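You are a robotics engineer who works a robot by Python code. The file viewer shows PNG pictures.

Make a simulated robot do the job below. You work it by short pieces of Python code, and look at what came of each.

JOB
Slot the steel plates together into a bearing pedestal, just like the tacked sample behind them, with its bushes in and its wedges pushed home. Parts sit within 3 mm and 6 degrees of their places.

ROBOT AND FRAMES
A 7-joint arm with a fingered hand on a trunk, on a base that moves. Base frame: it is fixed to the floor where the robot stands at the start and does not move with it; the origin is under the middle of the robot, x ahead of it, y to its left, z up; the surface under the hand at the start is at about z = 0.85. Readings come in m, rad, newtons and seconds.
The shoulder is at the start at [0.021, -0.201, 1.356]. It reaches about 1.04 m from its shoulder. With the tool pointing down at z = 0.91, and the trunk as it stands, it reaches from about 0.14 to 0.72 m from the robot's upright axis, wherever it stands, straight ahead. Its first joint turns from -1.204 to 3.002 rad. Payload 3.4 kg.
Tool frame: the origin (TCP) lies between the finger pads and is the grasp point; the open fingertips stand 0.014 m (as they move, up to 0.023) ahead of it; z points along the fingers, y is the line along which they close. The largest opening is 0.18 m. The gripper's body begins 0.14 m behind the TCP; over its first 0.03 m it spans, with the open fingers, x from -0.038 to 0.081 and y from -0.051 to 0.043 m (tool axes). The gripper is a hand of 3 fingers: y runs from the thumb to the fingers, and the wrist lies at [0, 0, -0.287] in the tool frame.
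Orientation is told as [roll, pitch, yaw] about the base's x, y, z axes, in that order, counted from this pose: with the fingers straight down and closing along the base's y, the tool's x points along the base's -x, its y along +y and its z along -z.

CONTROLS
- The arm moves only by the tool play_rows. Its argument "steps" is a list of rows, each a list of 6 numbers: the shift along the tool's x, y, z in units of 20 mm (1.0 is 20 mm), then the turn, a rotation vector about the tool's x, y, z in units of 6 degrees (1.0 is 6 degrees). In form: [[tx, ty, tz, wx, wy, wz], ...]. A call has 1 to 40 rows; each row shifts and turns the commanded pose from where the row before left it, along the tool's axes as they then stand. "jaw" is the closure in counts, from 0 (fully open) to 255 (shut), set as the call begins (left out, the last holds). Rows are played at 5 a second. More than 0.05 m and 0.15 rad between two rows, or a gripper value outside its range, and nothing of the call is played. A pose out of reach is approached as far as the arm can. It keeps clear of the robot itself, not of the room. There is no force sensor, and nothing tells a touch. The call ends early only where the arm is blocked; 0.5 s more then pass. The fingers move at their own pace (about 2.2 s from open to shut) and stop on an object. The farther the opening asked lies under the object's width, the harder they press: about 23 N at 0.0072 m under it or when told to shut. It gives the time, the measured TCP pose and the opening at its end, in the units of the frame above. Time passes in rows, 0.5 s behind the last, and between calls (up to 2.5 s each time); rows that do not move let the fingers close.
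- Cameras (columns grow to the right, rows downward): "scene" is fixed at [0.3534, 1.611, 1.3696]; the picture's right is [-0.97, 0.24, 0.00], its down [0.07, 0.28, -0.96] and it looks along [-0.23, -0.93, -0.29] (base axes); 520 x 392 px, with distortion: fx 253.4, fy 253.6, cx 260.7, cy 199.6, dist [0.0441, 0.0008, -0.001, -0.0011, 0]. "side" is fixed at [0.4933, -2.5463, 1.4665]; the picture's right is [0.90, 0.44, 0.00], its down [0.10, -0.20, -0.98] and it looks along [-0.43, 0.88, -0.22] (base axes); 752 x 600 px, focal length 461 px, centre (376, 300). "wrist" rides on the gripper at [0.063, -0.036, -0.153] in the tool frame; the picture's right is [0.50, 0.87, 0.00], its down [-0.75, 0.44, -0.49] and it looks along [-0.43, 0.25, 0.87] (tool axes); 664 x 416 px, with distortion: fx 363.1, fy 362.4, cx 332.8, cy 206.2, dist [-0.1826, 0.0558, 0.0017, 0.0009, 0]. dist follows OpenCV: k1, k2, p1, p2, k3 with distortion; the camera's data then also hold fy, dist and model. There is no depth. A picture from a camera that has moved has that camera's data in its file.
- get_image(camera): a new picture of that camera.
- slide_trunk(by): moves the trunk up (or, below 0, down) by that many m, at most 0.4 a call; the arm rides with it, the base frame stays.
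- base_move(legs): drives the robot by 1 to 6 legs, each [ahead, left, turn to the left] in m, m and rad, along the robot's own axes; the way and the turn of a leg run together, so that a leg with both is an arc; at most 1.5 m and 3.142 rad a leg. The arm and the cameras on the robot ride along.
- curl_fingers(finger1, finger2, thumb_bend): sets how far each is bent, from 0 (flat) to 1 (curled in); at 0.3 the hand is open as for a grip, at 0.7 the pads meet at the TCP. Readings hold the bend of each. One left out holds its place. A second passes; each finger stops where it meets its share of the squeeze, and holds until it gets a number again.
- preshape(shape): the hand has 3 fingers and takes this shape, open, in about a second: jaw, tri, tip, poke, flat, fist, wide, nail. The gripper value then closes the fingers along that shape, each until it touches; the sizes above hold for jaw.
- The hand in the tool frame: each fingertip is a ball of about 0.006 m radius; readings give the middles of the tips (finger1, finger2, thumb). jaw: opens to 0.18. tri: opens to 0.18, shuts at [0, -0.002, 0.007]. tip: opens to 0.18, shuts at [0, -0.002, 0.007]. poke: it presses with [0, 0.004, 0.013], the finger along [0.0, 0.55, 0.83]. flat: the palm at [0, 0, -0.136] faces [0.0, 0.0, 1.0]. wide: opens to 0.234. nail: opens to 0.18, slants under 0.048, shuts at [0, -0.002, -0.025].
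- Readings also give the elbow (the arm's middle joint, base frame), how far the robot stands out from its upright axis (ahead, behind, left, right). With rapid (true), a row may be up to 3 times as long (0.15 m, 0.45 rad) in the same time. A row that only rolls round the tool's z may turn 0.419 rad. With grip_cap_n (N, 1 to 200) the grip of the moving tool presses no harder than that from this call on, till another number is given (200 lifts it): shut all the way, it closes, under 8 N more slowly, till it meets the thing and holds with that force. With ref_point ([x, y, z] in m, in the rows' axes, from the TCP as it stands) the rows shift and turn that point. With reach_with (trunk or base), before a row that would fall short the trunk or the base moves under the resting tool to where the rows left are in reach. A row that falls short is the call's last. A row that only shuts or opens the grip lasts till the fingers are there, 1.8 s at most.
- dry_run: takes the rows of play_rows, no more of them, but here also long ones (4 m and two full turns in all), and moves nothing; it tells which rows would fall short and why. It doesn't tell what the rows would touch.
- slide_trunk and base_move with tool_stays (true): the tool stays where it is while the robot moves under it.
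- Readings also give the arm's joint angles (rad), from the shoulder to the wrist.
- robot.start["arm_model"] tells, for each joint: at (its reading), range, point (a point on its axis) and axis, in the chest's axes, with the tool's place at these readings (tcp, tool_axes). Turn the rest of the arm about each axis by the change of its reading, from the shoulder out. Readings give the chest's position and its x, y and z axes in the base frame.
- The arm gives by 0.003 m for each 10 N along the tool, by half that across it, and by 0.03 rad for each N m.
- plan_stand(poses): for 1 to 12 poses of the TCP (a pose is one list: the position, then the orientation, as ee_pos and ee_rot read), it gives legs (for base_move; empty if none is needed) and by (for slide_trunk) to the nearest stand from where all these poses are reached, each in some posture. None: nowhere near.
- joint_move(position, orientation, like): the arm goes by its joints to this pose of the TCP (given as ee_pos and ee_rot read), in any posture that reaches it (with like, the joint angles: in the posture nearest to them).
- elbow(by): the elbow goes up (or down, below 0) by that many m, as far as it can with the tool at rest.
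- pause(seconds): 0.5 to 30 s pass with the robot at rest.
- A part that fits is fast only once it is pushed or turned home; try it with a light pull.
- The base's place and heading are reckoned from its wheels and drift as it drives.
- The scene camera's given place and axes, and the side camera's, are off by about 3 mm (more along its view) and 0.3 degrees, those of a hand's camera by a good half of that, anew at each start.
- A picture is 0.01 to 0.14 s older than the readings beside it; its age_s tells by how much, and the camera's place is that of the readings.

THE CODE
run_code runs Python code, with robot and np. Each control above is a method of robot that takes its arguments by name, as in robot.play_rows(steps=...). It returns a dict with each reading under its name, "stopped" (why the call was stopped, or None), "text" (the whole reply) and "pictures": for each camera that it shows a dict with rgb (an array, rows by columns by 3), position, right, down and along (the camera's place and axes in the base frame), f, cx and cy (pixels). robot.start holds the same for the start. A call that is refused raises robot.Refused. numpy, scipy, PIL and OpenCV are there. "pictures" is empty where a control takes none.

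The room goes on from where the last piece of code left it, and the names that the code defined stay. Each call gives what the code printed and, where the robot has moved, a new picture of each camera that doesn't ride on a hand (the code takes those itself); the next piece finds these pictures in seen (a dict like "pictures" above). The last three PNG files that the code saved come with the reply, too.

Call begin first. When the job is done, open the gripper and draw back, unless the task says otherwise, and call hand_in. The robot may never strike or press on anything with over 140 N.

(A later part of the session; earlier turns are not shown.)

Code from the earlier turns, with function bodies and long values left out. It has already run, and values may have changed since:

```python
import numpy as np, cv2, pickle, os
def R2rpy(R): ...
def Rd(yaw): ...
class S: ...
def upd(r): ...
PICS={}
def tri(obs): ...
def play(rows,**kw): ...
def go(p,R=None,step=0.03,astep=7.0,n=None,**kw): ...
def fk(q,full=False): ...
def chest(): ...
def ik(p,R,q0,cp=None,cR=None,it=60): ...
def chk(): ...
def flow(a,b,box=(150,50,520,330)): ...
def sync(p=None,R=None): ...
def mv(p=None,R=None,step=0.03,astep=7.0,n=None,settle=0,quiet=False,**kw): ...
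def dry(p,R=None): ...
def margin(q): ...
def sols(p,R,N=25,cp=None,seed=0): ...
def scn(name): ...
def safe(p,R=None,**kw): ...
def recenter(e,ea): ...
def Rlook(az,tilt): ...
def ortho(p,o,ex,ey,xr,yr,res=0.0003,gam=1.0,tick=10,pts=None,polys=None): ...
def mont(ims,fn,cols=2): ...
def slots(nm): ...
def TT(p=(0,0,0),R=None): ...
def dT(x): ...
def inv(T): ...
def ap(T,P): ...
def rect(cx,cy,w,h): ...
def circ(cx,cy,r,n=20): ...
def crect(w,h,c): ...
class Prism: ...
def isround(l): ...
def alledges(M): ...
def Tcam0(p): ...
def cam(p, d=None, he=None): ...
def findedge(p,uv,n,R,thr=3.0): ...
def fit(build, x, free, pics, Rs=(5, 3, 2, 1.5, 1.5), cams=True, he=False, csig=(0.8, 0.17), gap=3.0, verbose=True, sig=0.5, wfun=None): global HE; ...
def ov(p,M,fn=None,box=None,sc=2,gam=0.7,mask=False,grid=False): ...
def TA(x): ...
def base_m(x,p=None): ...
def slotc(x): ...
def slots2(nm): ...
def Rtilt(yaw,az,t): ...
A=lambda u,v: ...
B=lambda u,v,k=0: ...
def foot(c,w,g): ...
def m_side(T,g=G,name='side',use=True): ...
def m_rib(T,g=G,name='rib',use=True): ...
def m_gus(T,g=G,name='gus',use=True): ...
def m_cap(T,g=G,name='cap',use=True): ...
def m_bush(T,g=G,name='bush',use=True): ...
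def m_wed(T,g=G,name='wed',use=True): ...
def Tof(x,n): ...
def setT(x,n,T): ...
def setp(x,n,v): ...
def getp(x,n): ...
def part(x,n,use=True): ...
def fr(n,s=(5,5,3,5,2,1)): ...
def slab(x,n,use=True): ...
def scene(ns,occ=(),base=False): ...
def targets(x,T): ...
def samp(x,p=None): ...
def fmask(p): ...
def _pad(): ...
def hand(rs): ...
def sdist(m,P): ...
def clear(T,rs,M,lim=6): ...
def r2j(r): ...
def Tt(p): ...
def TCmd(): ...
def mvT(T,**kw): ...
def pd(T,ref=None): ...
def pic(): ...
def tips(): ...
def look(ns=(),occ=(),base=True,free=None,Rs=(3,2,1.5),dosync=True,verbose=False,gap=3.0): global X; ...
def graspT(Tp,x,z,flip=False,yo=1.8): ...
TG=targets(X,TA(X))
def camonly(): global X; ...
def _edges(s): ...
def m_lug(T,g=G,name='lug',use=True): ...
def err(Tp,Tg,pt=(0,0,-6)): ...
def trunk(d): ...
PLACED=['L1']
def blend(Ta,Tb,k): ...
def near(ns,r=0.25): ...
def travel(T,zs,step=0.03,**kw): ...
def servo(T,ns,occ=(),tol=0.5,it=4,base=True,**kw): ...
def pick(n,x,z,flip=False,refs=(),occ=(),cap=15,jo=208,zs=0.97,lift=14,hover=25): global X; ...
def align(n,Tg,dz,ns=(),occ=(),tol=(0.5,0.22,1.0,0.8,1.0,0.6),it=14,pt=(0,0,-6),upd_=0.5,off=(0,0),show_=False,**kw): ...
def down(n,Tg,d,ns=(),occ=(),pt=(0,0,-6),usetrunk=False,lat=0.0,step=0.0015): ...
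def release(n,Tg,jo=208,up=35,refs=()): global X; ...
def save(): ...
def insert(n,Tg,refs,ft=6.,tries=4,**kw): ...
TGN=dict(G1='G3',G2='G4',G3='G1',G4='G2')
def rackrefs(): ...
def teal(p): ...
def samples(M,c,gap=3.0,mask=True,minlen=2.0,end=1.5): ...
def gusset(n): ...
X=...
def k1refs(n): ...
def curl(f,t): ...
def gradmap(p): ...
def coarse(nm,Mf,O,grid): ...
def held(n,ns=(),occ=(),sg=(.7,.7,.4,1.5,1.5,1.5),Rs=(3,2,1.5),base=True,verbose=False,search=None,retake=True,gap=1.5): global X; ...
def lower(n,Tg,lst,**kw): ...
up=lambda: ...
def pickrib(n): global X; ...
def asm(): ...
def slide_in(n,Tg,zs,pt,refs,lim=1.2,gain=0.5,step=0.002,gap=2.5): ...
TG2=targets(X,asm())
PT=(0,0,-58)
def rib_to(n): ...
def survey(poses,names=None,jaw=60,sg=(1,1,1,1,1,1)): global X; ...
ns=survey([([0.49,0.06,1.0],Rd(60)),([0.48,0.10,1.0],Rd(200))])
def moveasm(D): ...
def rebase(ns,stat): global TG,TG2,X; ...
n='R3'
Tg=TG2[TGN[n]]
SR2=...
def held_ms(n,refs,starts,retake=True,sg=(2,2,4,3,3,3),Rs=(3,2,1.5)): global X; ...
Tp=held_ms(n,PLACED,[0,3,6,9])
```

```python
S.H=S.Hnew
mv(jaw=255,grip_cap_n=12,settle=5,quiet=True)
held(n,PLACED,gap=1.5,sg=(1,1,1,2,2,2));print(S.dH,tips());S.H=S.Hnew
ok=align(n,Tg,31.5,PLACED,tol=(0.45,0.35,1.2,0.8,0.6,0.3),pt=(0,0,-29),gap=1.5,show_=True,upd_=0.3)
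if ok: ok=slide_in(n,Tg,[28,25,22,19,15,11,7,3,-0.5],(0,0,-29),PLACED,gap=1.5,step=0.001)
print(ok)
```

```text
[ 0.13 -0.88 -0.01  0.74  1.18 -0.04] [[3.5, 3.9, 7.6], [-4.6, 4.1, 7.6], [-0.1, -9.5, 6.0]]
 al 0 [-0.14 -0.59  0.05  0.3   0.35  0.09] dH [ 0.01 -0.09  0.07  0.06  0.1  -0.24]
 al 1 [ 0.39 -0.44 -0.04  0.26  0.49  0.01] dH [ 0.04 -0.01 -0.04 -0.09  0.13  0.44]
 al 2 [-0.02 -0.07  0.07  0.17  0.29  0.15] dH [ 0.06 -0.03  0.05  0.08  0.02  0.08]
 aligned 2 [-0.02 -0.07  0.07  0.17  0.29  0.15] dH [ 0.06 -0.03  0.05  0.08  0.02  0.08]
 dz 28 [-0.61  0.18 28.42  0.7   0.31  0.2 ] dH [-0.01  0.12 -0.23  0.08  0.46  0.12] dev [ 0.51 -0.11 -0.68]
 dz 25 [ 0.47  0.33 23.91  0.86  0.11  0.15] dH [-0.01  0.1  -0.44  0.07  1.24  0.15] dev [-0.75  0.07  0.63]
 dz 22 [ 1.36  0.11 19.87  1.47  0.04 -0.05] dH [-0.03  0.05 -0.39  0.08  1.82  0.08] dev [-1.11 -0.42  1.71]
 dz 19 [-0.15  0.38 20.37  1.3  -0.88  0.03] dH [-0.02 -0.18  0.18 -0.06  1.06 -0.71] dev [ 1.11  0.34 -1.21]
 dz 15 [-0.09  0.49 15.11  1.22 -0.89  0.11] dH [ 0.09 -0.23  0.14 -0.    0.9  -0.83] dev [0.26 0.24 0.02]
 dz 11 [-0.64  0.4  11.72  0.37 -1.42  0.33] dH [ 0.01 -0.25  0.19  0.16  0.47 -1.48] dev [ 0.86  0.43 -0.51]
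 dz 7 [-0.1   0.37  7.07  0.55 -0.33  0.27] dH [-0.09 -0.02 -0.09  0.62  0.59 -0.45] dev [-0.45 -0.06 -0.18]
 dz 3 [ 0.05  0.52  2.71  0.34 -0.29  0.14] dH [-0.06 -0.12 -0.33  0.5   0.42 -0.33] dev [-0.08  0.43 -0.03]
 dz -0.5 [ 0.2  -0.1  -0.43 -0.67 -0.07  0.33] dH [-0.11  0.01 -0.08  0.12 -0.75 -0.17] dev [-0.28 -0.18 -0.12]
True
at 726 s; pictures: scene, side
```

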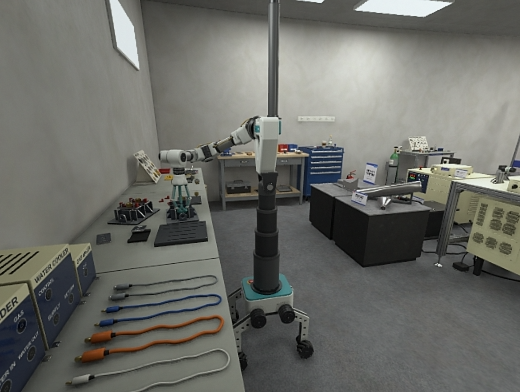

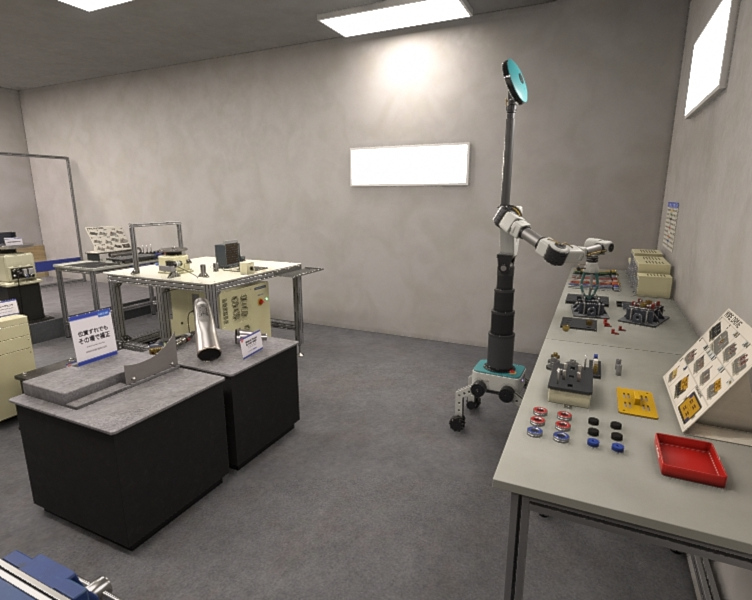

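```python
e=down(n,Tg,1.0,PLACED,pt=PT)
release(n,Tg,refs=PLACED,up=45,jo=220);save()
ns=survey([([0.47,0.19,1.0],Rd(230)),([0.50,0.13,1.0],Rd(20))])
rebase(ns,lambda x:scene(['K1','K2','W1','W2','W3','W4','C1'])(x)+samp(x))
a=ov(ns[0],scene(PLACED,base=True)(X),None,box=(150,0,520,330),sc=2.2,mask=True)
travel(TT([0.655,0.30,0.95],Rd(90)),0.99);mv(settle=3,quiet=True)
q1=look(['K1','C1','C2'],free=fr('C1',(1,1,1,1,1,1)),verbose=True);print(S.r['joint angles'])
b=ov(q1,scene(['K1','C1','C2'])(X),None,box=(150,0,520,330),sc=2.2,mask=True)
mont([a,b],'m.png')
```

```text
down 1.0 [ 0.11 -1.22 -2.83 -1.69  0.13  0.34] dH [-0.07  0.16 -0.86  0.17 -1.75  0.02] dev [ 0.   -0.1   0.65]
placed R3 [ 0.17  0.37 -3.38 -1.03 -0.1   0.11] [(1144, 0.36), (1050, 0.27)]
L1 [-0.3  -0.36 -0.25 -0.16 -0.18 -0.13] [(32, 0.2), (11, 0.1)]
L2 [ 0.19 -0.67 -1.04 -1.01 -0.29 -0.12] [(53, 0.29), (54, 0.17)]
G1 [ 0.25 -0.27 -0.59 -0.5  -0.06  0.33] [(44, 0.14), (21, 0.14)]
G2 [ 0.36 -0.67 -0.74 -0.79  0.11  0.5 ] [(49, 0.15), (33, 0.08)]
G3 [-0.05 -0.6  -0.42 -0.06 -0.23  0.05] [(40, 0.19), (21, 0.15)]
G4 [-0.2  -0.76 -0.67 -0.04 -0.45  0.04] [(36, 0.21), (58, 0.23)]
S1 [ 0.11  0.19 -0.65  0.09  0.05  0.05] [(256, 0.24), (180, 0.28)]
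S2 [ 0.26 -0.16 -0.94 -0.05  0.15  0.07] [(287, 0.22), (313, 0.18)]
R1 [ 0.13  0.33 -1.19 -0.1  -0.03 -0.08] [(185, 0.19), (177, 0.13)]
R2 [ 0.14  0.05 -0.79  0.8  -0.08  0.26] [(150, 0.09), (129, 0.13)]
R3 [-0.28  0.16 -1.67 -0.21 -0.06  0.22] [(203, 0.13), (173, 0.1)]
Dx=0.36(0.10) Dy=-0.11(0.11) Da=0.08(0.03) [(1379, 0.24), (1568, 0.22)]
C1x=672.60(0.13) C1y=323.80(0.16) C1z=859.02(0.40) C1a=93.82(0.15) C1l=-1.28(0.77) C1t=-9.19(0.49) [(752, 0.21)]
[1.33, 0.122, -1.346, 0.819, -1.89, 1.546, 0.663]
at 754 s; pictures: scene, side, m.png
```

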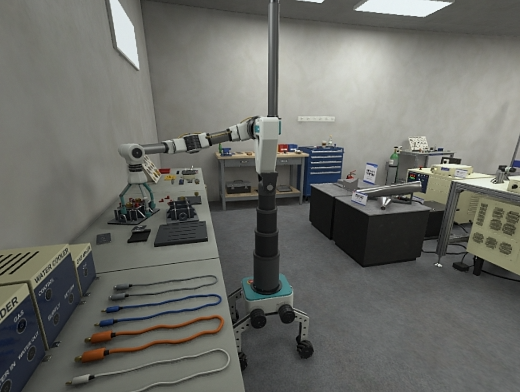

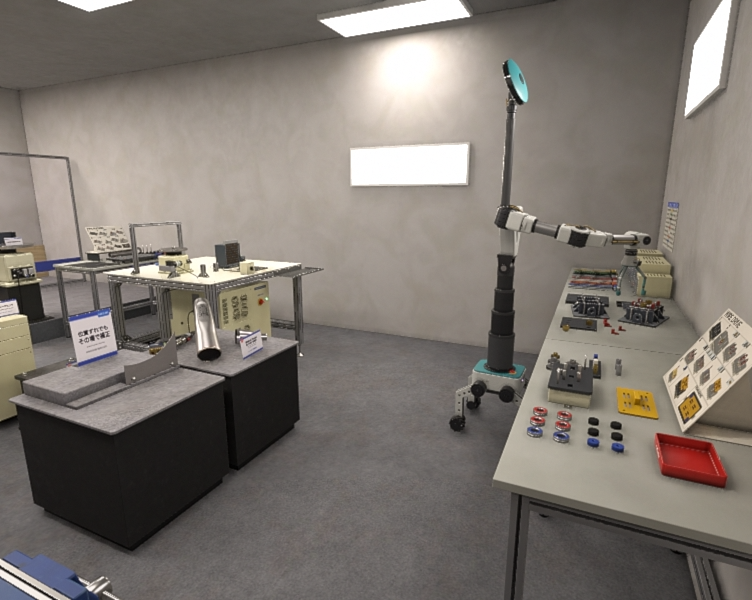

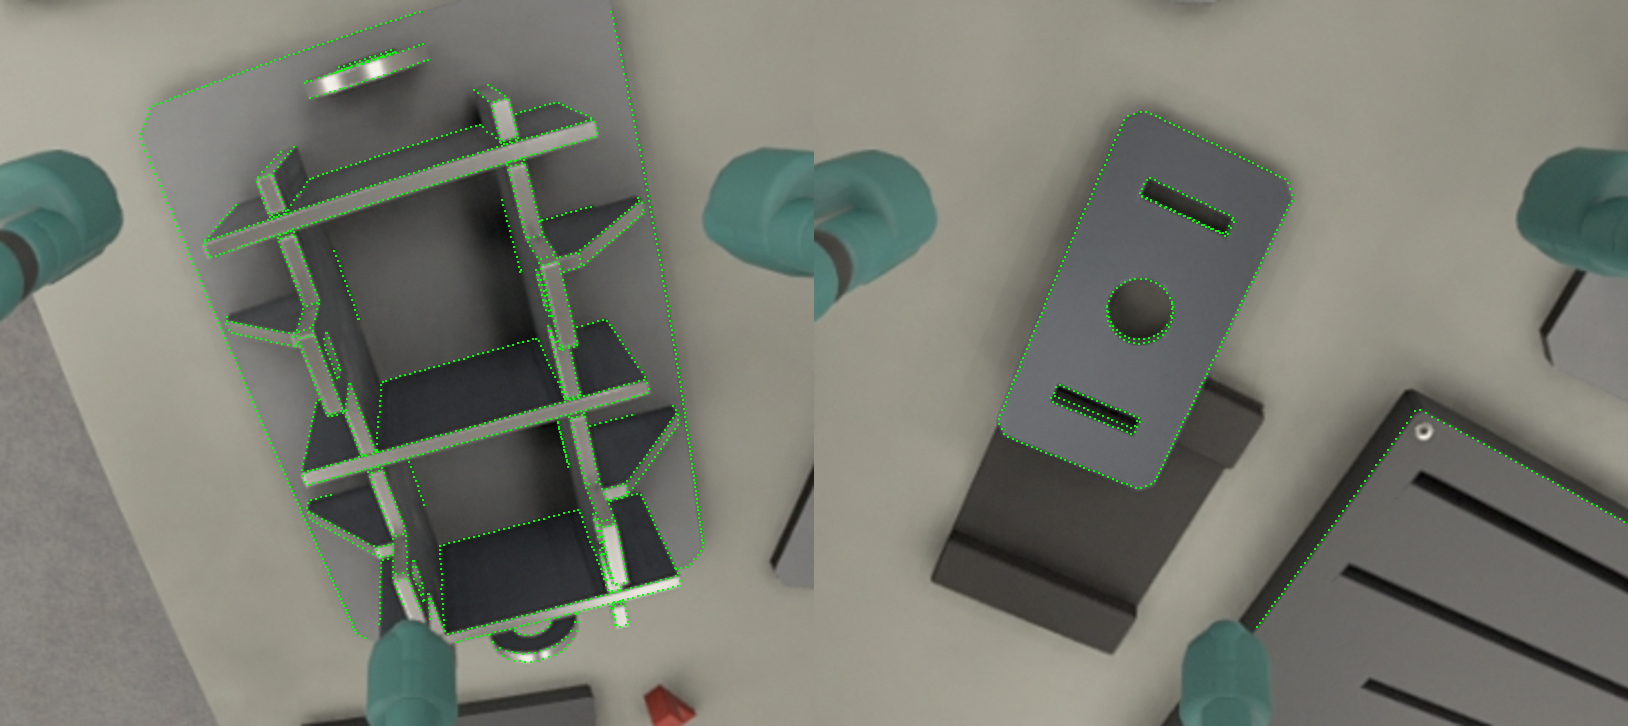

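```python
def tidy():
    for m in PLACED:
        if m[0] in 'LGS': X[m+'z']=X['bz']
        if m[0]=='R': X[m+'z']=X['bz']+58.1
        if m[0] in 'LGSR': X[m+'t']=0.
        if m[0] in 'LG': X[m+'l']=0.
tidy();save()
n='C1'
X=fit(scene(['K1','C1','C2']),X,fr('C1',(1,1,1,1,1,1)),[q1,'g4','g3'],Rs=(2,1.5))
print(S.r['trunk travel left (down, up)'])
mv([0.62,0.28,1.0],quiet=True)
r=upd(robot.slide_trunk(by=-0.08,tool_stays=True));print(r['stopped'],r['joint angles'],r['elbow'],S.p)
Tg=graspT(Tof(X,n),0,4.5,flip=True,yo=10)
print(clear(Tg,43,scene(['K1','C1'])(X)+samp(X)),clear(Tg,55,scene(['K1','C1'])(X)+samp(X)))
travel(Tg@TT((0,0,-0.045)),0.99,jaw=120);print(S.r['joint angles'],S.r['elbow'],tips())
q2=look(['K1','C1','C2'],free=fr('C1',(1,1,1,1,1,1)),verbose=True);print(S.dev)
ov(q2,scene(['K1','C1','C2'])(X),'a.png',sc=1.8,mask=True)
```

```text
C1x=672.66(0.09) C1y=323.88(0.10) C1z=858.93(0.23) C1a=93.93(0.09) C1l=-1.87(0.42) C1t=-9.09(0.28) [(593, 0.19), (748, 0.22), (561, 0.2)]
[-0.452, 0.09]
None [1.485, 0.262, -1.285, 1.122, -1.791, 1.756, 0.803] [0.398, 0.0062, 1.2336] [0.6226 0.2791 1.0032]
{'f1:C1': -2.9, 'f2:table': -0.6, 'f2:C1': -2.9, 'th:table': 3.5, 'th:C1': -0.5} {'f1:C1': 1.2, 'f2:table': -1.8, 'f2:C1': 1.2, 'th:table': 3.5}
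[1.419, 0.176, -1.384, 0.82, -1.686, 1.456, -2.613] [0.3988, 0.0402, 1.2078] [[46.7, 27.3, 6.8], [-46.4, 27.1, 7.0], [0.3, -54.5, 6.8]]
C1x=673.06(0.12) C1y=323.83(0.10) C1z=858.30(0.37) C1a=94.30(0.12) C1l=-2.01(0.59) C1t=-9.71(0.34) [(661, 0.22)]
[ 0.14  0.39 -2.72  0.16 -0.12 -0.53]
at 765 s; pictures: scene, side, a.png
```

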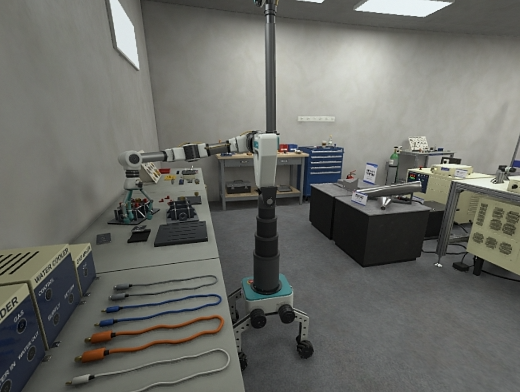

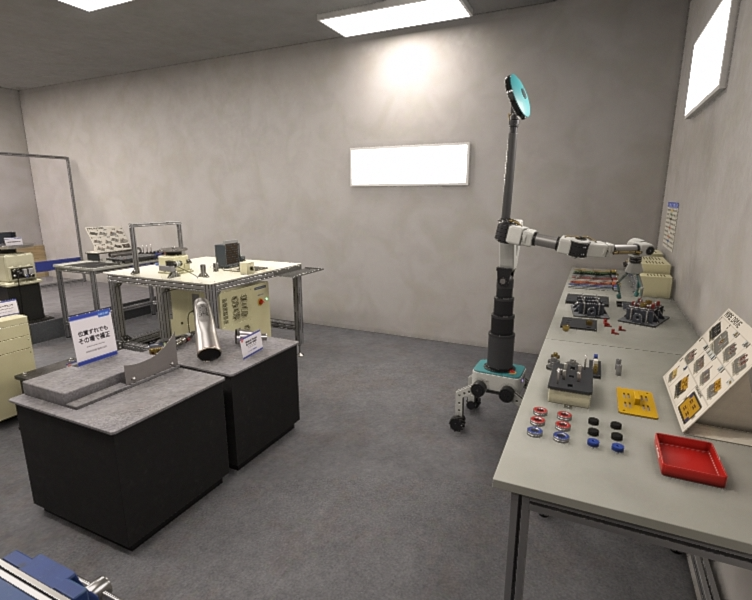

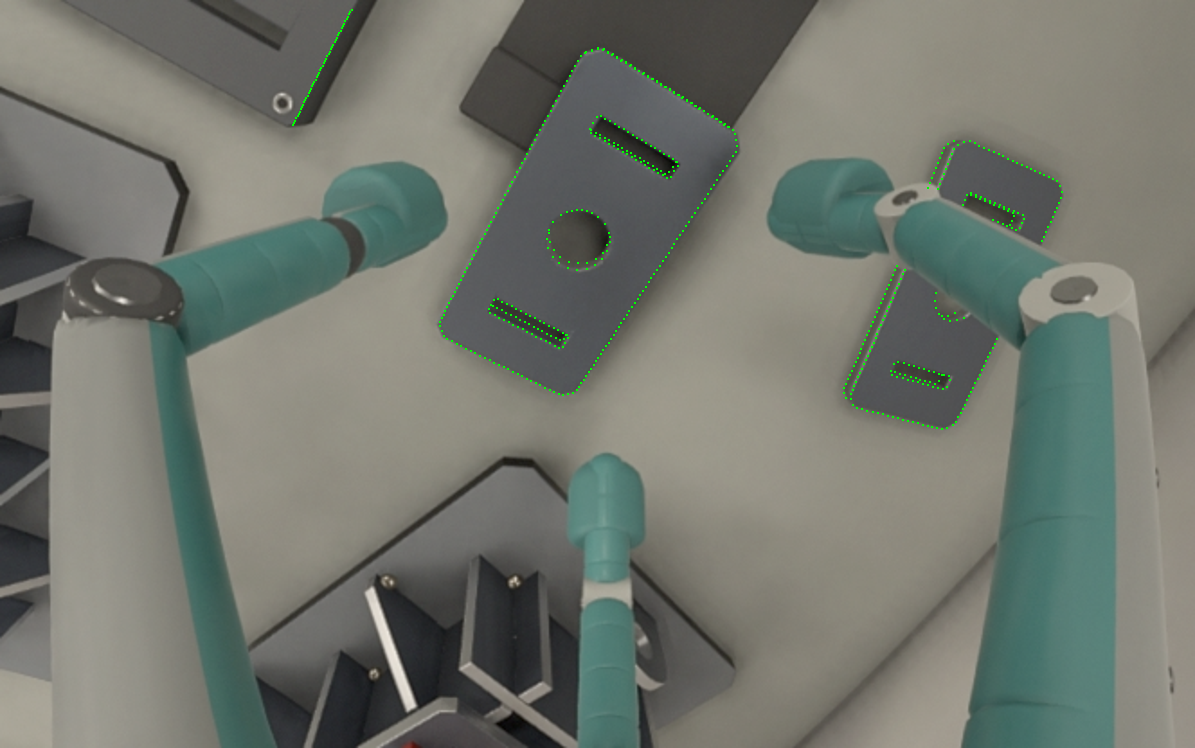

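```python
X=fit(scene(['K1','C1','C2']),X,fr('C1',(1,1,1,1,1,1)),[q1,q2,'g4','g3'],Rs=(2,1.5))
T0=Tof(X,n);Tg=graspT(T0,0,4.6,flip=True,yo=10);refs=['K1','C2']
servo(Tg@TT((0,0,-0.012)),refs+[n],tol=1.2,step=0.006)
mv(jaw=135,settle=4,quiet=True)
servo(Tg,refs+[n],tol=(1.2,1.0,0.6),step=0.003)
a=ov(S.pic,scene(['C1'])(X),None,box=(200,30,480,310),sc=2.8,mask=True)
mv(jaw=255,grip_cap_n=15,settle=10,quiet=True);print(tips(),S.r['grip_width'])
look(refs,(n,));S.H=inv(TCmd())@T0
SRC=dict(x=np.arange(-3,3.1,1),y=np.arange(-4,4.1,1),a=np.arange(-3,3.1,1.5),l=[-4,-2,0,2,4])
held(n,refs,search=SRC,gap=2,sg=(2,2,1.5,3,3,3),verbose=True);S.H=S.Hnew;print(pd(S.H))
b=ov(S.pic,scene(['C1'])(X),None,box=(200,30,480,310),sc=2.8,mask=True);mont([a,b],'m.png')
```

```text
C1x=672.80(0.07) C1y=323.99(0.08) C1z=858.53(0.18) C1a=94.12(0.08) C1l=-2.10(0.37) C1t=-9.84(0.20) [(593, 0.18), (564, 0.27), (747, 0.21), (561, 0.2)]
servo 0 [-0.45 -0.48  0.83 -0.38  0.4   0.06]
servo 0 [ 0.2   0.88 -0.14 -0.24 -0.06  0.12]
[[17.0, 18.8, 4.7], [-18.5, 17.3, 5.1], [-0.5, -45.6, 7.8]] 0.0616
coarse {'x': np.float64(-2.0), 'y': np.float64(2.0), 'a': np.float64(0.0), 'l': np.float64(2.0)} 2.87 1.13
Dx=-2.01(0.05) Dy=2.15(0.05) Dz=0.51(0.19) Da=-0.06(0.07) Dl=-0.00(0.39) Dt=0.32(0.19) [(512, 0.28)]
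[  -1.46  -13.03   10.65 -179.93   -0.22   -0.16]
at 773 s; pictures: scene, side, m.png
```

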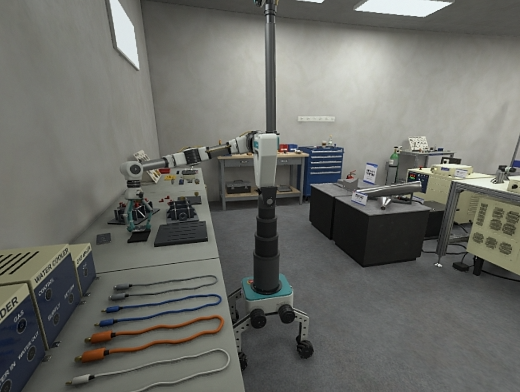

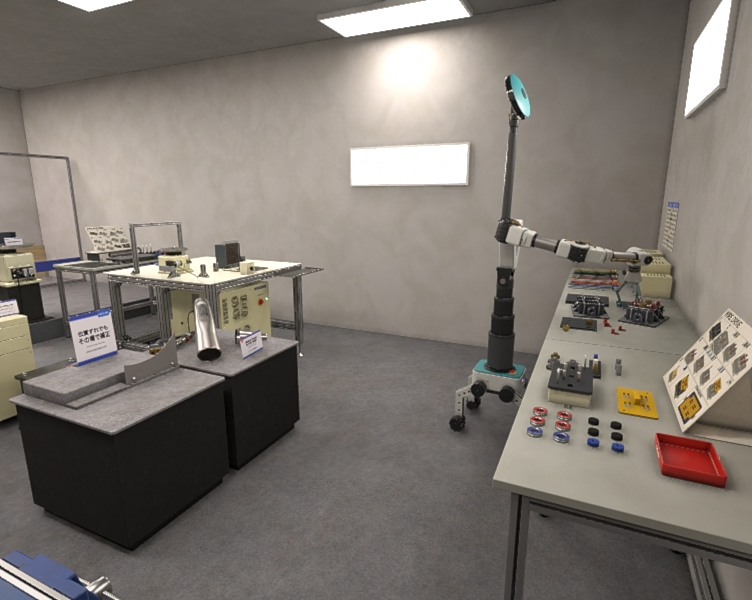

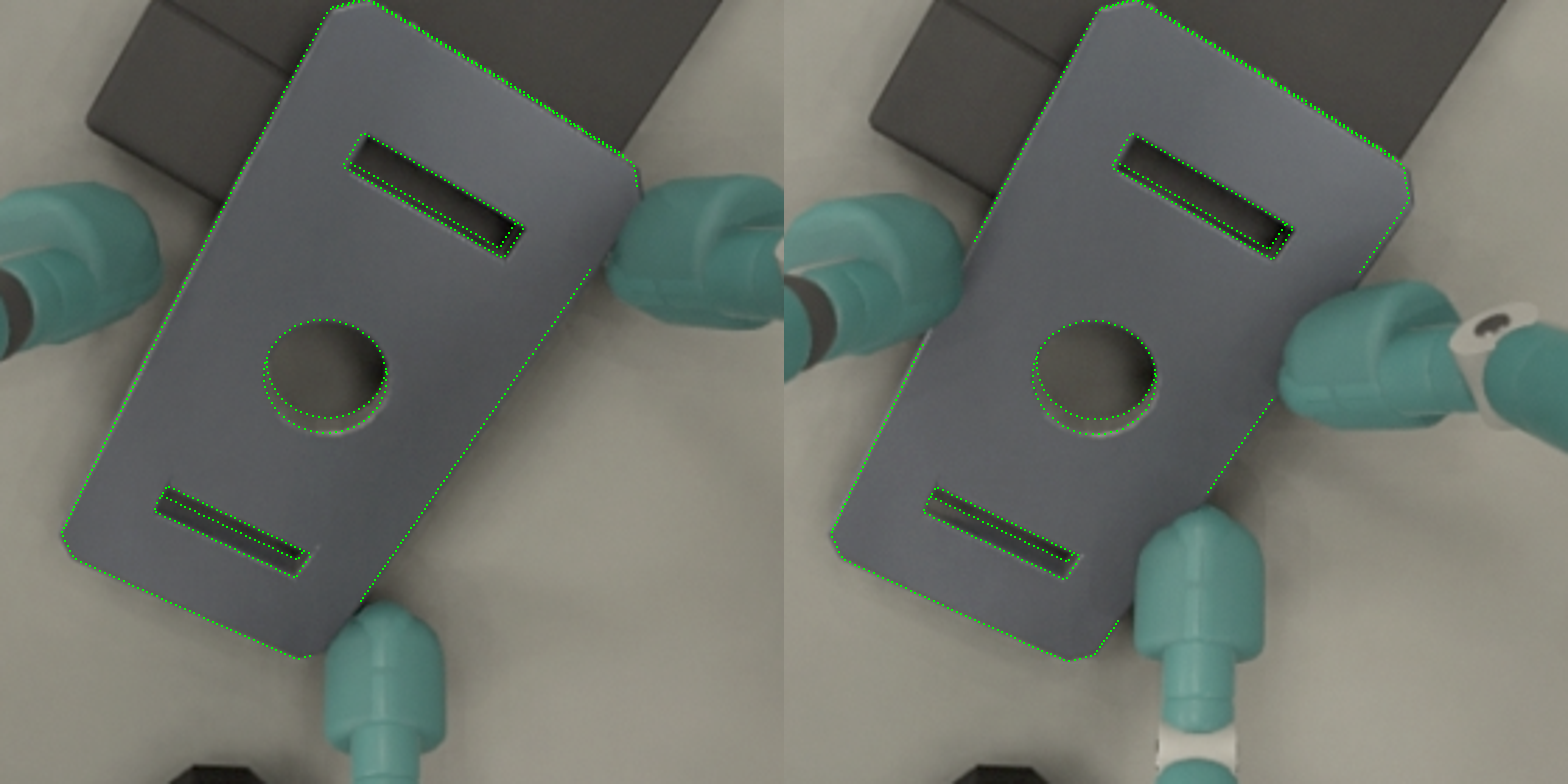

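```python
SRC2=dict(z=np.arange(-4,2.1,1),y=np.arange(-2,2.1,1),l=np.arange(-6,6.1,2),t=[-3,0,3])
for d in (5,10):
    mv(S.cp+[0,0,d/1000],step=0.0015,settle=3,quiet=True)
    Tp=held(n,refs,search=SRC2,gap=2,sg=(2,2,2,3,4,3));print(d,'dH',S.dH,pd(Tp,T0),S.stats,tips());S.H=S.Hnew
    if np.abs(S.dH).max()>3:break
upd(robot.pause(seconds=2));Tp=held(n,refs,gap=2,sg=(2,2,2,3,4,3));print('pause',S.dH);S.H=S.Hnew;print(pd(S.H))
ov(S.pic,scene(['C1'])(X),'a.png',box=(200,30,480,310),sc=2.8,mask=True)
```

```text
5 dH [ 0.24  2.07 -0.19  0.29 -0.31  0.03] [-0.08  4.43  4.2  -0.41  0.35  0.21] [(519, 0.27)] [[18.4, 15.5, 4.3], [-19.3, 16.0, 5.2], [-0.2, -46.8, 6.6]]
10 dH [-0.21  0.22  0.05 -0.28 -0.4  -0.15] [ 1.38  2.7  14.73 -0.36  0.   -0.27] [(522, 0.32)] [[18.4, 15.5, 4.3], [-19.3, 16.0, 5.2], [-0.2, -46.8, 6.6]]
pause [ 0.02  0.    0.08 -0.   -0.01 -0.05]
[ -1.38 -15.27  10.89 179.35   0.21  -0.12]
at 779 s; pictures: scene, side, a.png
```

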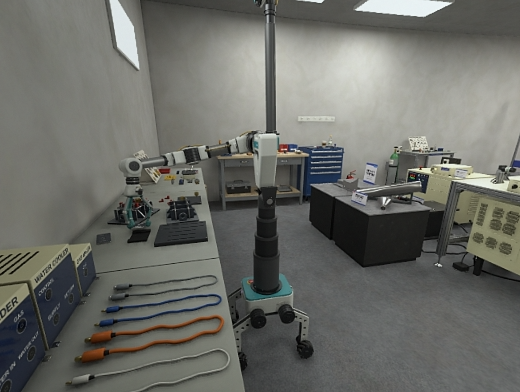

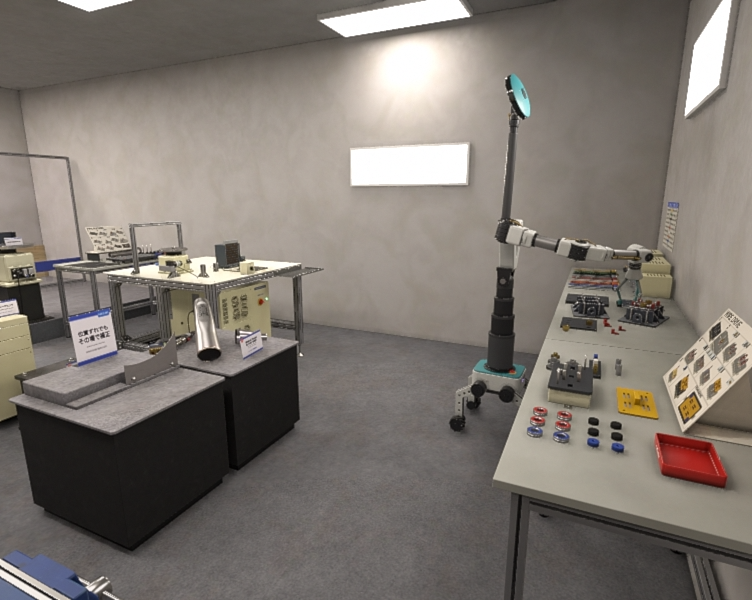

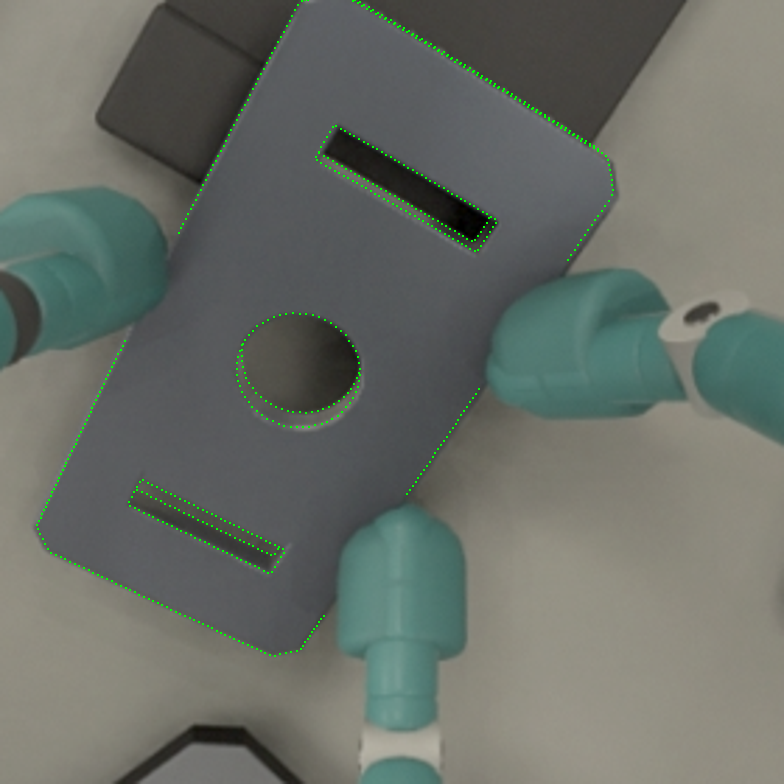

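```python
mv(S.cp+[0,0,0.03],step=0.005,quiet=True)
assert safe([0.64,0.32,0.99],Rd(274),step=0.01,astep=2,quiet=True)
TGN.update(C1='C1',C2='C2')
TG2=targets(X,asm())
Tg=TG2['C1']   # cap x along +u
T=Tg@TT((0,0,0.06))@inv(S.H);print(np.degrees(R2rpy(T[:3,:3])))
assert safe([T[0,3],T[1,3],0.99],T[:3,:3],step=0.015,astep=4,quiet=True)
mvT(Tg@TT((0,0,0.04))@inv(S.H),step=0.008,settle=3,quiet=True)
Tp=held(n,PLACED,search=SRC2,gap=1.5,sg=(2,2,2,3,4,3),verbose=True);S.H=S.Hnew;print(err(Tp,Tg,(0,0,0)),S.st0,tips())
x=fit(scene([n],PLACED),X,{**fr(n,(1,1,1,1,1,1)),'csl':1,'csw':1,'chr':1,'CW':1,'ct':1,'cc':1},[S.pic],Rs=(2,1.5,1.5),cams=False,gap=1.0)
ov(S.pic,scene([n]+PLACED,base=True)(X),'a.png',box=(200,20,480,300),sc=3.5,mask=True)
```

```text
[  -0.6474   -0.0752 -172.3869]
coarse {'z': np.float64(0.0), 'y': np.float64(0.0), 'l': np.float64(-2.0), 't': np.float64(0.0)} 3.06 2.07
Dx=0.55(0.04) Dy=-0.01(0.04) Dz=0.84(0.17) Da=0.08(0.07) Dl=0.27(0.32) Dt=-0.77(0.15) [(716, 0.3)]
[ 0.91 -0.   42.75 -0.02 -0.66  0.22] [(541, 0.25)] [[19.8, 15.5, 4.2], [-19.3, 16.0, 5.2], [-0.2, -46.8, 6.6]]
C1x=489.29(0.04) C1y=89.41(0.04) C1z=960.12(0.20) C1a=7.53(0.05) C1l=0.39(0.27) C1t=-0.59(0.13) csl=28.64(0.19) csw=6.01(0.06) chr=10.30(0.06) CW=27.75(0.05) ct=5.80(0.14) cc=4.27(0.10) [(1080, 0.22)]
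at 789 s; pictures: scene, side, a.png
```

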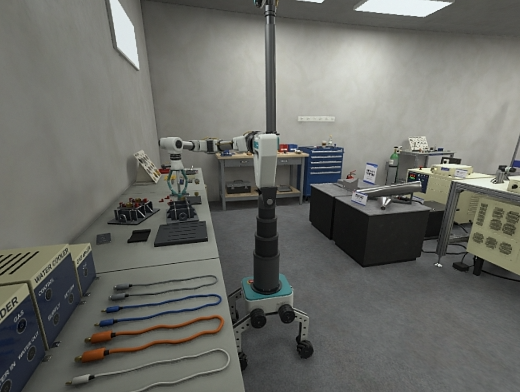

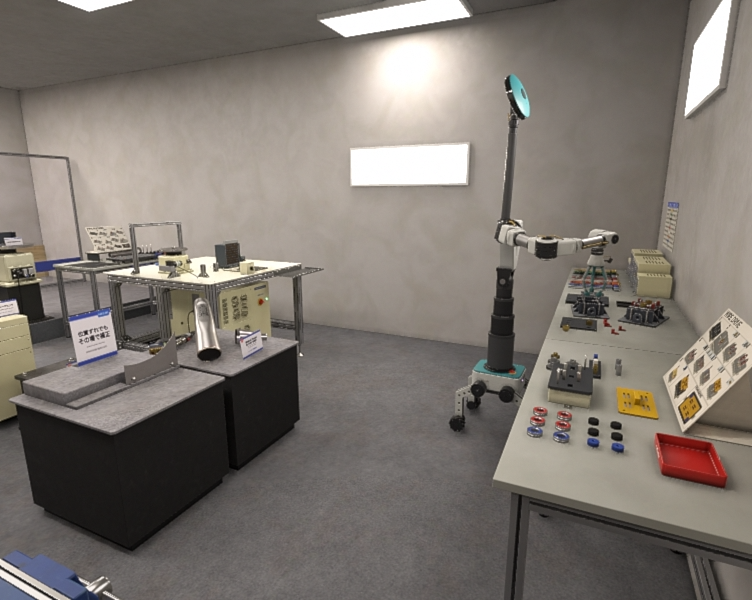

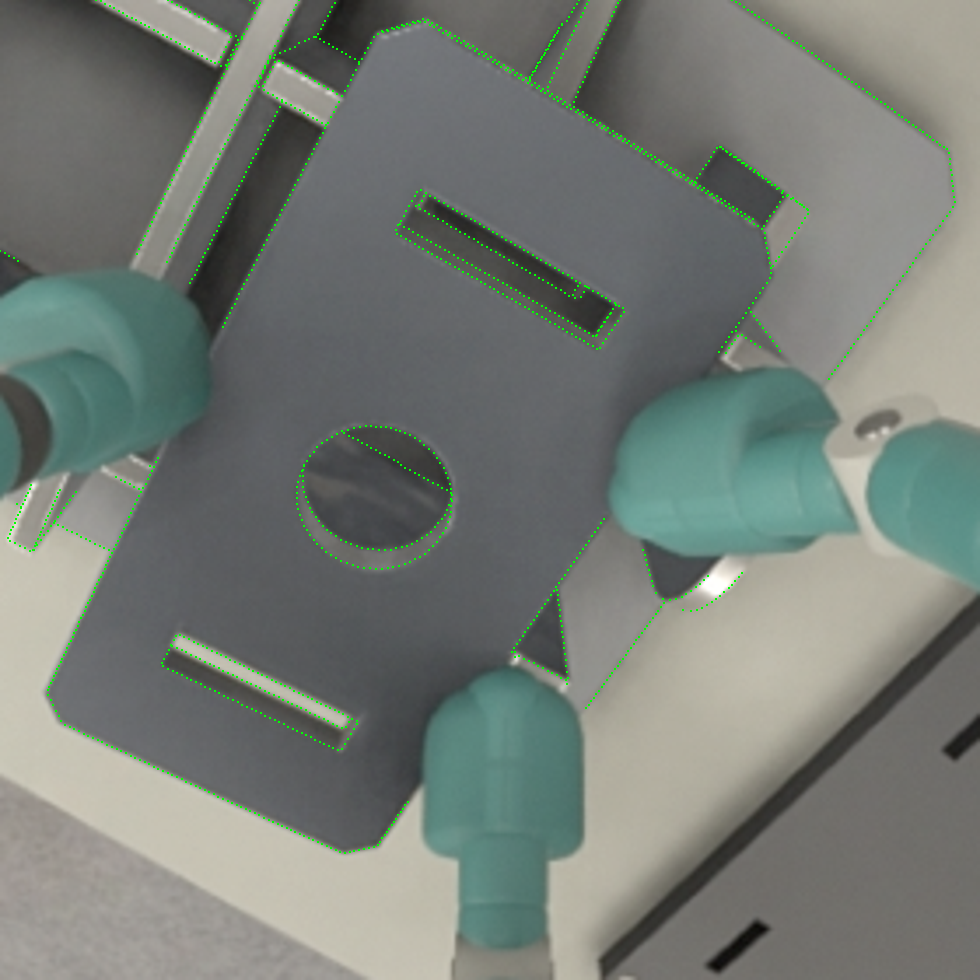

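```python
X.update(csl=28.7,CW=27.6,cc=4.2)
Z0=(0,0,0)
ok=align(n,Tg,25.5,PLACED,tol=(0.28,0.6,0.9,0.8,0.6,0.4),pt=Z0,gap=2,show_=True,it=16)
if ok: ok=slide_in(n,Tg,[22.5,20,17,13,9,5,2,0],Z0,PLACED,gap=2,step=0.001,lim=1.5)
print(ok)
```

```text
al 0 [-0.19  0.97 -0.95  0.36  0.05  0.18] dH [ 0.02  0.01 -0.04 -0.11  0.15  0.1 ]
 al 1 [-0.14 -0.42 -0.06 -0.07  0.1  -0.36] dH [ 0.06 -0.03  0.29 -0.06  0.11 -0.15]
 aligned 1 [-0.14 -0.42 -0.06 -0.07  0.1  -0.36] dH [ 0.06 -0.03  0.29 -0.06  0.11 -0.15]
 dz 22.5 [ 0.2   0.59 22.86 -0.04  0.69 -0.2 ] dH [ 0.05 -0.02 -0.19  0.1   0.12  0.6 ] dev [ 0.25 -0.83 -0.55]
 dz 20 [ 0.52  0.69 18.37  2.69  0.12  0.5 ] dH [ 0.14 -1.23 -2.36  0.29  2.55  0.27] dev [ 0.42 -1.45 -0.02]
  resists
False
at 794 s; pictures: scene, side
```

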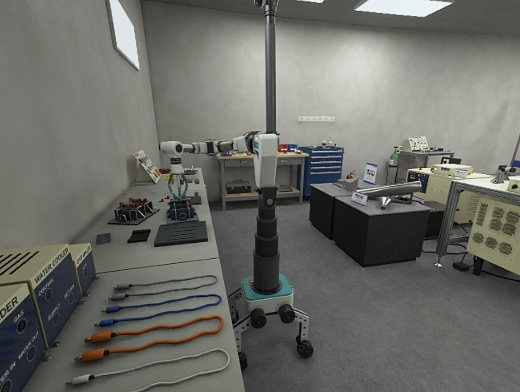

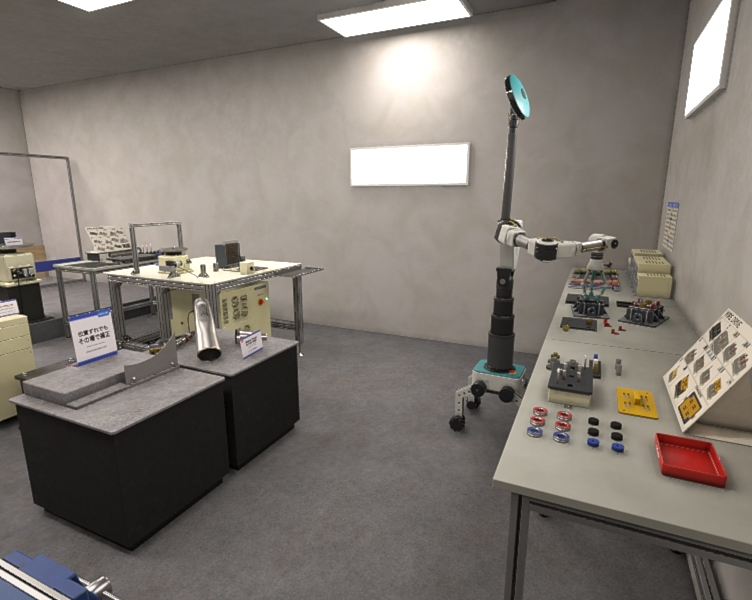

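```python
print(tips())
a=ov(S.pic,scene([n]+PLACED,base=True)(X),None,box=(200,20,480,300),sc=2.8,mask=True)
Tp=held(n,PLACED,search=dict(z=np.arange(-5,3.1,1),y=np.arange(-3,3.1,0.75),l=np.arange(-6,6.1,2),t=[-2,0,2],x=[-1,0,1]),gap=1.5,sg=(2,2,3,3,4,3),verbose=True);print(err(Tp,Tg,Z0),S.st0)
b=ov(S.pic,scene([n]+PLACED,base=True)(X),None,box=(200,20,480,300),sc=2.8,mask=True);mont([a,b],'m.png')
```

```text
[[12.9, 16.8, 2.9], [-14.7, 16.5, 3.7], [-0.2, -45.3, 6.3]]
coarse {'z': np.float64(-3.0), 'y': np.float64(-1.5), 'l': np.float64(4.0), 't': np.float64(0.0), 'x': np.float64(0.0)} 2.82 1.65
Dx=0.11(0.05) Dy=-1.71(0.03) Dz=-3.88(0.14) Da=0.32(0.05) Dl=5.34(0.30) Dt=0.30(0.14) [(693, 0.27)]
[ 0.49  0.31 17.61  5.47  0.15  0.53] [(634, 0.25)]
at 794 s; pictures: m.png
```

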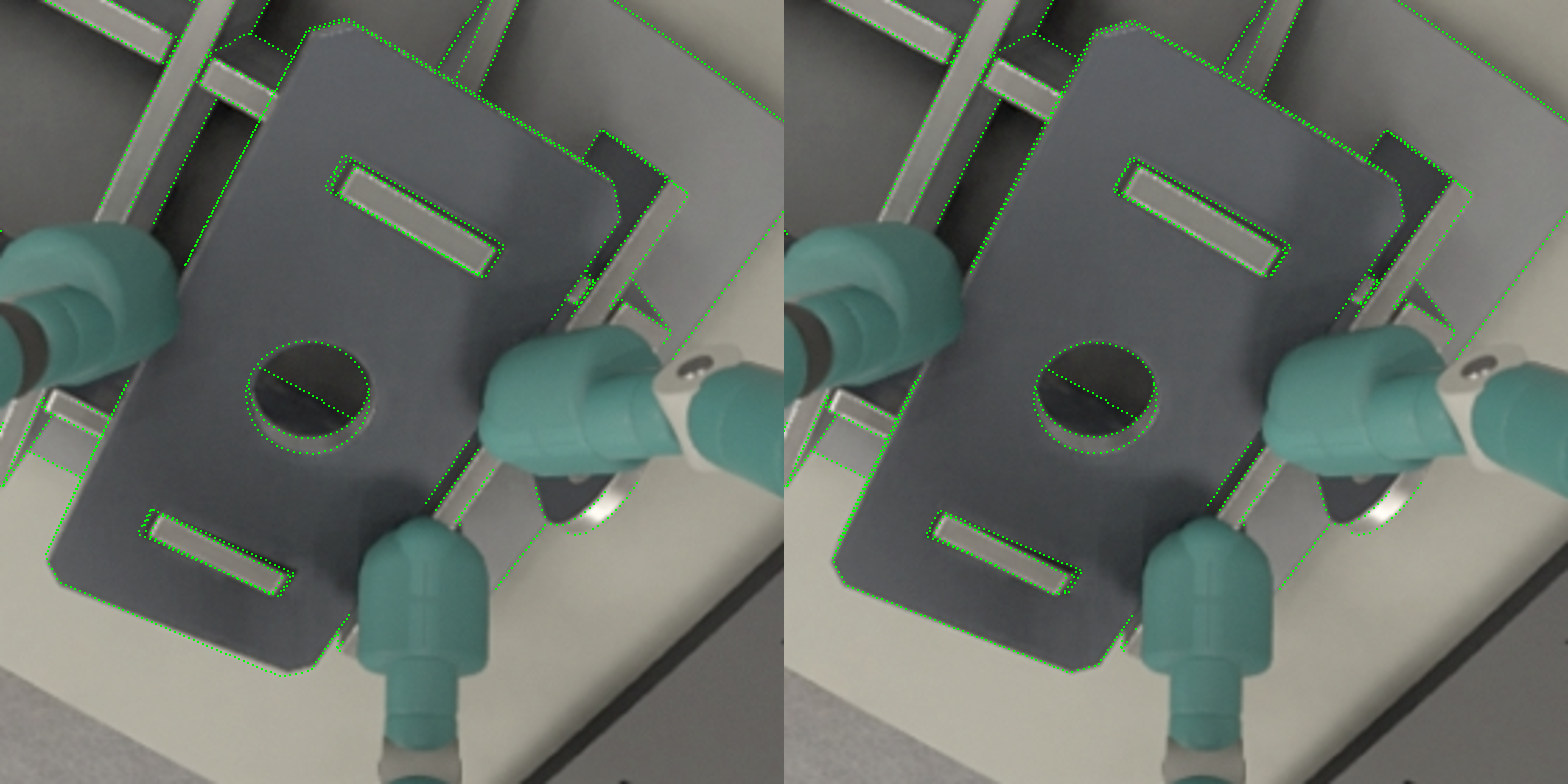

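```python
S.H=S.Hnew
SRC3=dict(z=np.arange(-5,3.1,1),y=np.arange(-2.25,2.3,0.75),l=np.arange(-6,6.1,2),t=[-2,0,2])
for dz in (15,11,7,3.5,0.5):
    T=Tg@TT((0,0,dz/1000))@inv(S.H);Tb=blend(TCmd(),T,0.7);
    Tb[2,3]+=(Tg[2,3]+dz/1000)-(Tb@S.H)[2,3]
    mvT(Tb,step=0.001,astep=1,settle=2,quiet=True)
    Tp=held(n,PLACED,search=SRC3,gap=2,sg=(2,2,3,3,4,3));e=err(Tp,Tg,Z0);print(dz,e,'dH',S.dH,'dev',S.dev[:3],tips(),S.stats);S.H=S.Hnew
    if e[2]-dz>2 or abs(S.dev[2])>2.5 or e[2]<0.8 or np.abs(S.dH[2])>2.5:break
ov(S.pic,scene([n]+PLACED,base=True)(X),'a.png',box=(200,20,480,300),sc=2.8,mask=True)
```

```text
15 [ 0.13  0.   15.81  2.85 -2.92 -0.05] dH [ 0.11 -2.56  0.1  -0.16  0.68 -2.63] dev [-0.57 -2.22 -0.68] [[5.7, 3.1, 0.0], [-13.9, 20.0, 4.0], [-0.7, -41.8, 6.5]] [(480, 0.18)]
11 [ 0.81 -0.25 12.43 -0.84 -4.66  0.07] dH [-0.3  -0.03  0.87 -0.26 -1.47 -3.78] dev [ 0.6   0.06 -0.92] [[5.7, 3.1, 0.0], [-13.9, 20.0, 4.0], [-0.7, -41.8, 6.5]] [(444, 0.24)]
7 [ 0.66 -0.1   7.2   0.01 -2.82 -0.05] dH [ 0.03  0.05  0.48  0.29  0.23 -1.82] dev [0.31 0.1  0.3 ] [[4.7, 2.6, -1.2], [-13.9, 20.0, 4.0], [-0.7, -41.8, 6.5]] [(448, 0.21)]
3.5 [ 0.41 -0.1   3.57 -0.12 -0.92 -0.04] dH [ 0.01 -0.2  -0.01 -0.4  -0.08  0.31] dev [ 0.14 -0.14 -0.14] [[3.3, 2.8, -0.4], [-13.9, 20.0, 4.0], [-0.7, -41.8, 6.5]] [(444, 0.23)]
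0.5 [ 0.57 -0.55  2.03 -0.62 -0.61 -0.01] dH [ 0.04  0.17  0.25  0.14 -0.55 -0.44] dev [ 0.17  0.75 -1.38] [[3.3, 2.8, -0.4], [-13.9, 20.0, 4.0], [-0.7, -41.8, 6.5]] [(449, 0.25)]
at 801 s; pictures: scene, side, a.png
```

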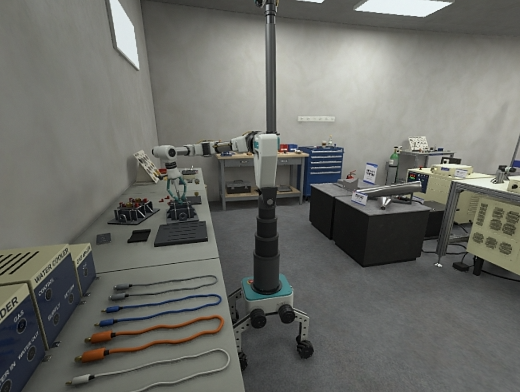

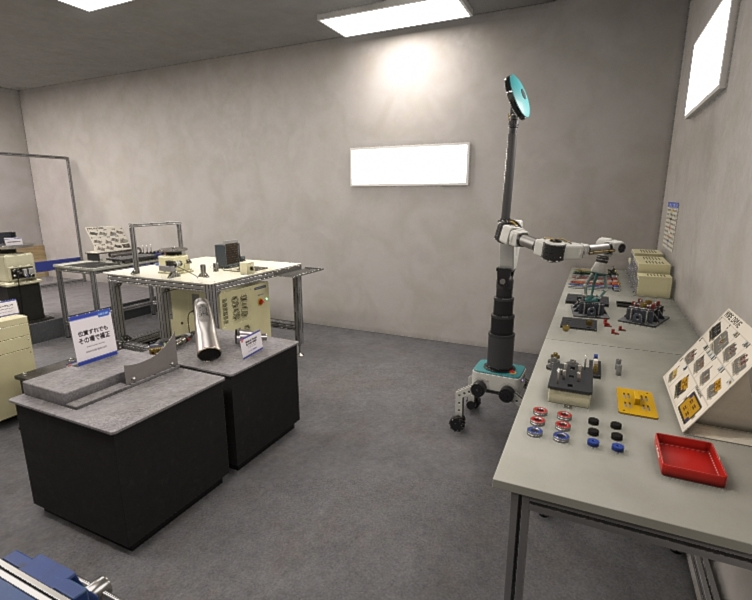

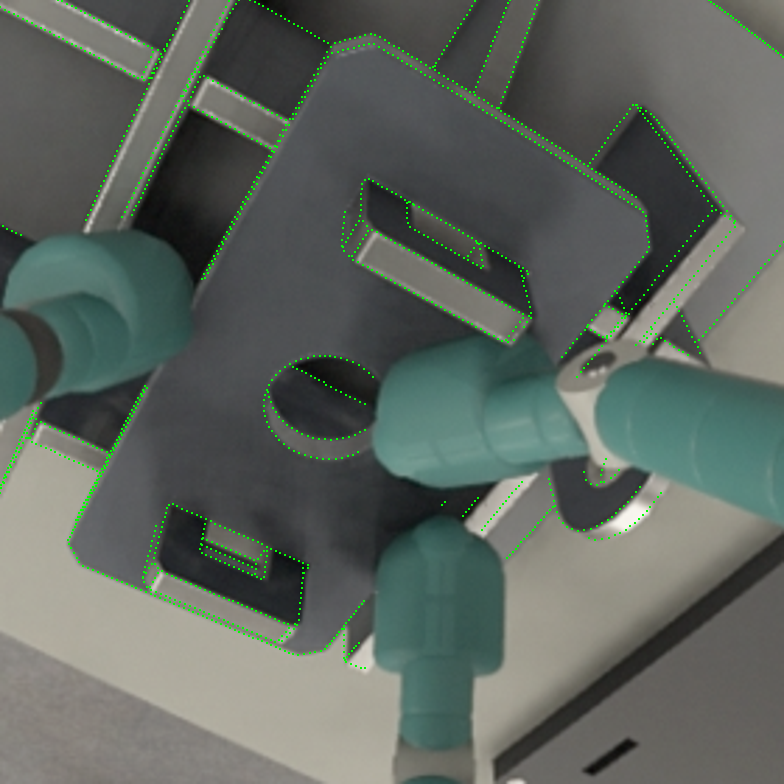

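```python
mv(jaw=135,settle=8,quiet=True);print(tips())
setT(X,n,Tg)
look(PLACED+[n],free=fr(n,(.7,.7,1.5,1,1,1)),Rs=(5,3,2,1.5));n0=S.pic;print(err(Tof(X,n),Tg,Z0),S.stats)
mv(S.cp+[0,0,0.04],Rd(187),step=0.006,settle=2,quiet=True)
look(PLACED+[n],free=fr(n,(.7,.7,1.5,1,1,1)));n1=S.pic;print(err(Tof(X,n),Tg,Z0),S.stats)
PLACED.append(n)
ns=survey([([0.49,0.05,0.99],Rlook(100,15)),([0.47,0.08,0.99],Rlook(20,10))],names=['C1'])
save()
ov(ns[0],scene(PLACED,base=True)(X),'a.png',box=(180,0,500,280),sc=3,mask=True)
```

```text
[[43.1, 25.8, 6.5], [-42.3, 24.5, 6.8], [0.4, -57.8, 7.6]]
[ 0.56 -0.01  1.53 -0.88 -0.62  0.38] [(1437, 0.32)]
[ 0.42  0.07  1.76 -0.88 -1.09  1.19] [(1295, 0.28)]
C1 [-0.11  0.06 -0.    1.11 -0.08  0.68] [(275, 0.24), (273, 0.41)]
at 823 s; pictures: scene, side, a.png
```

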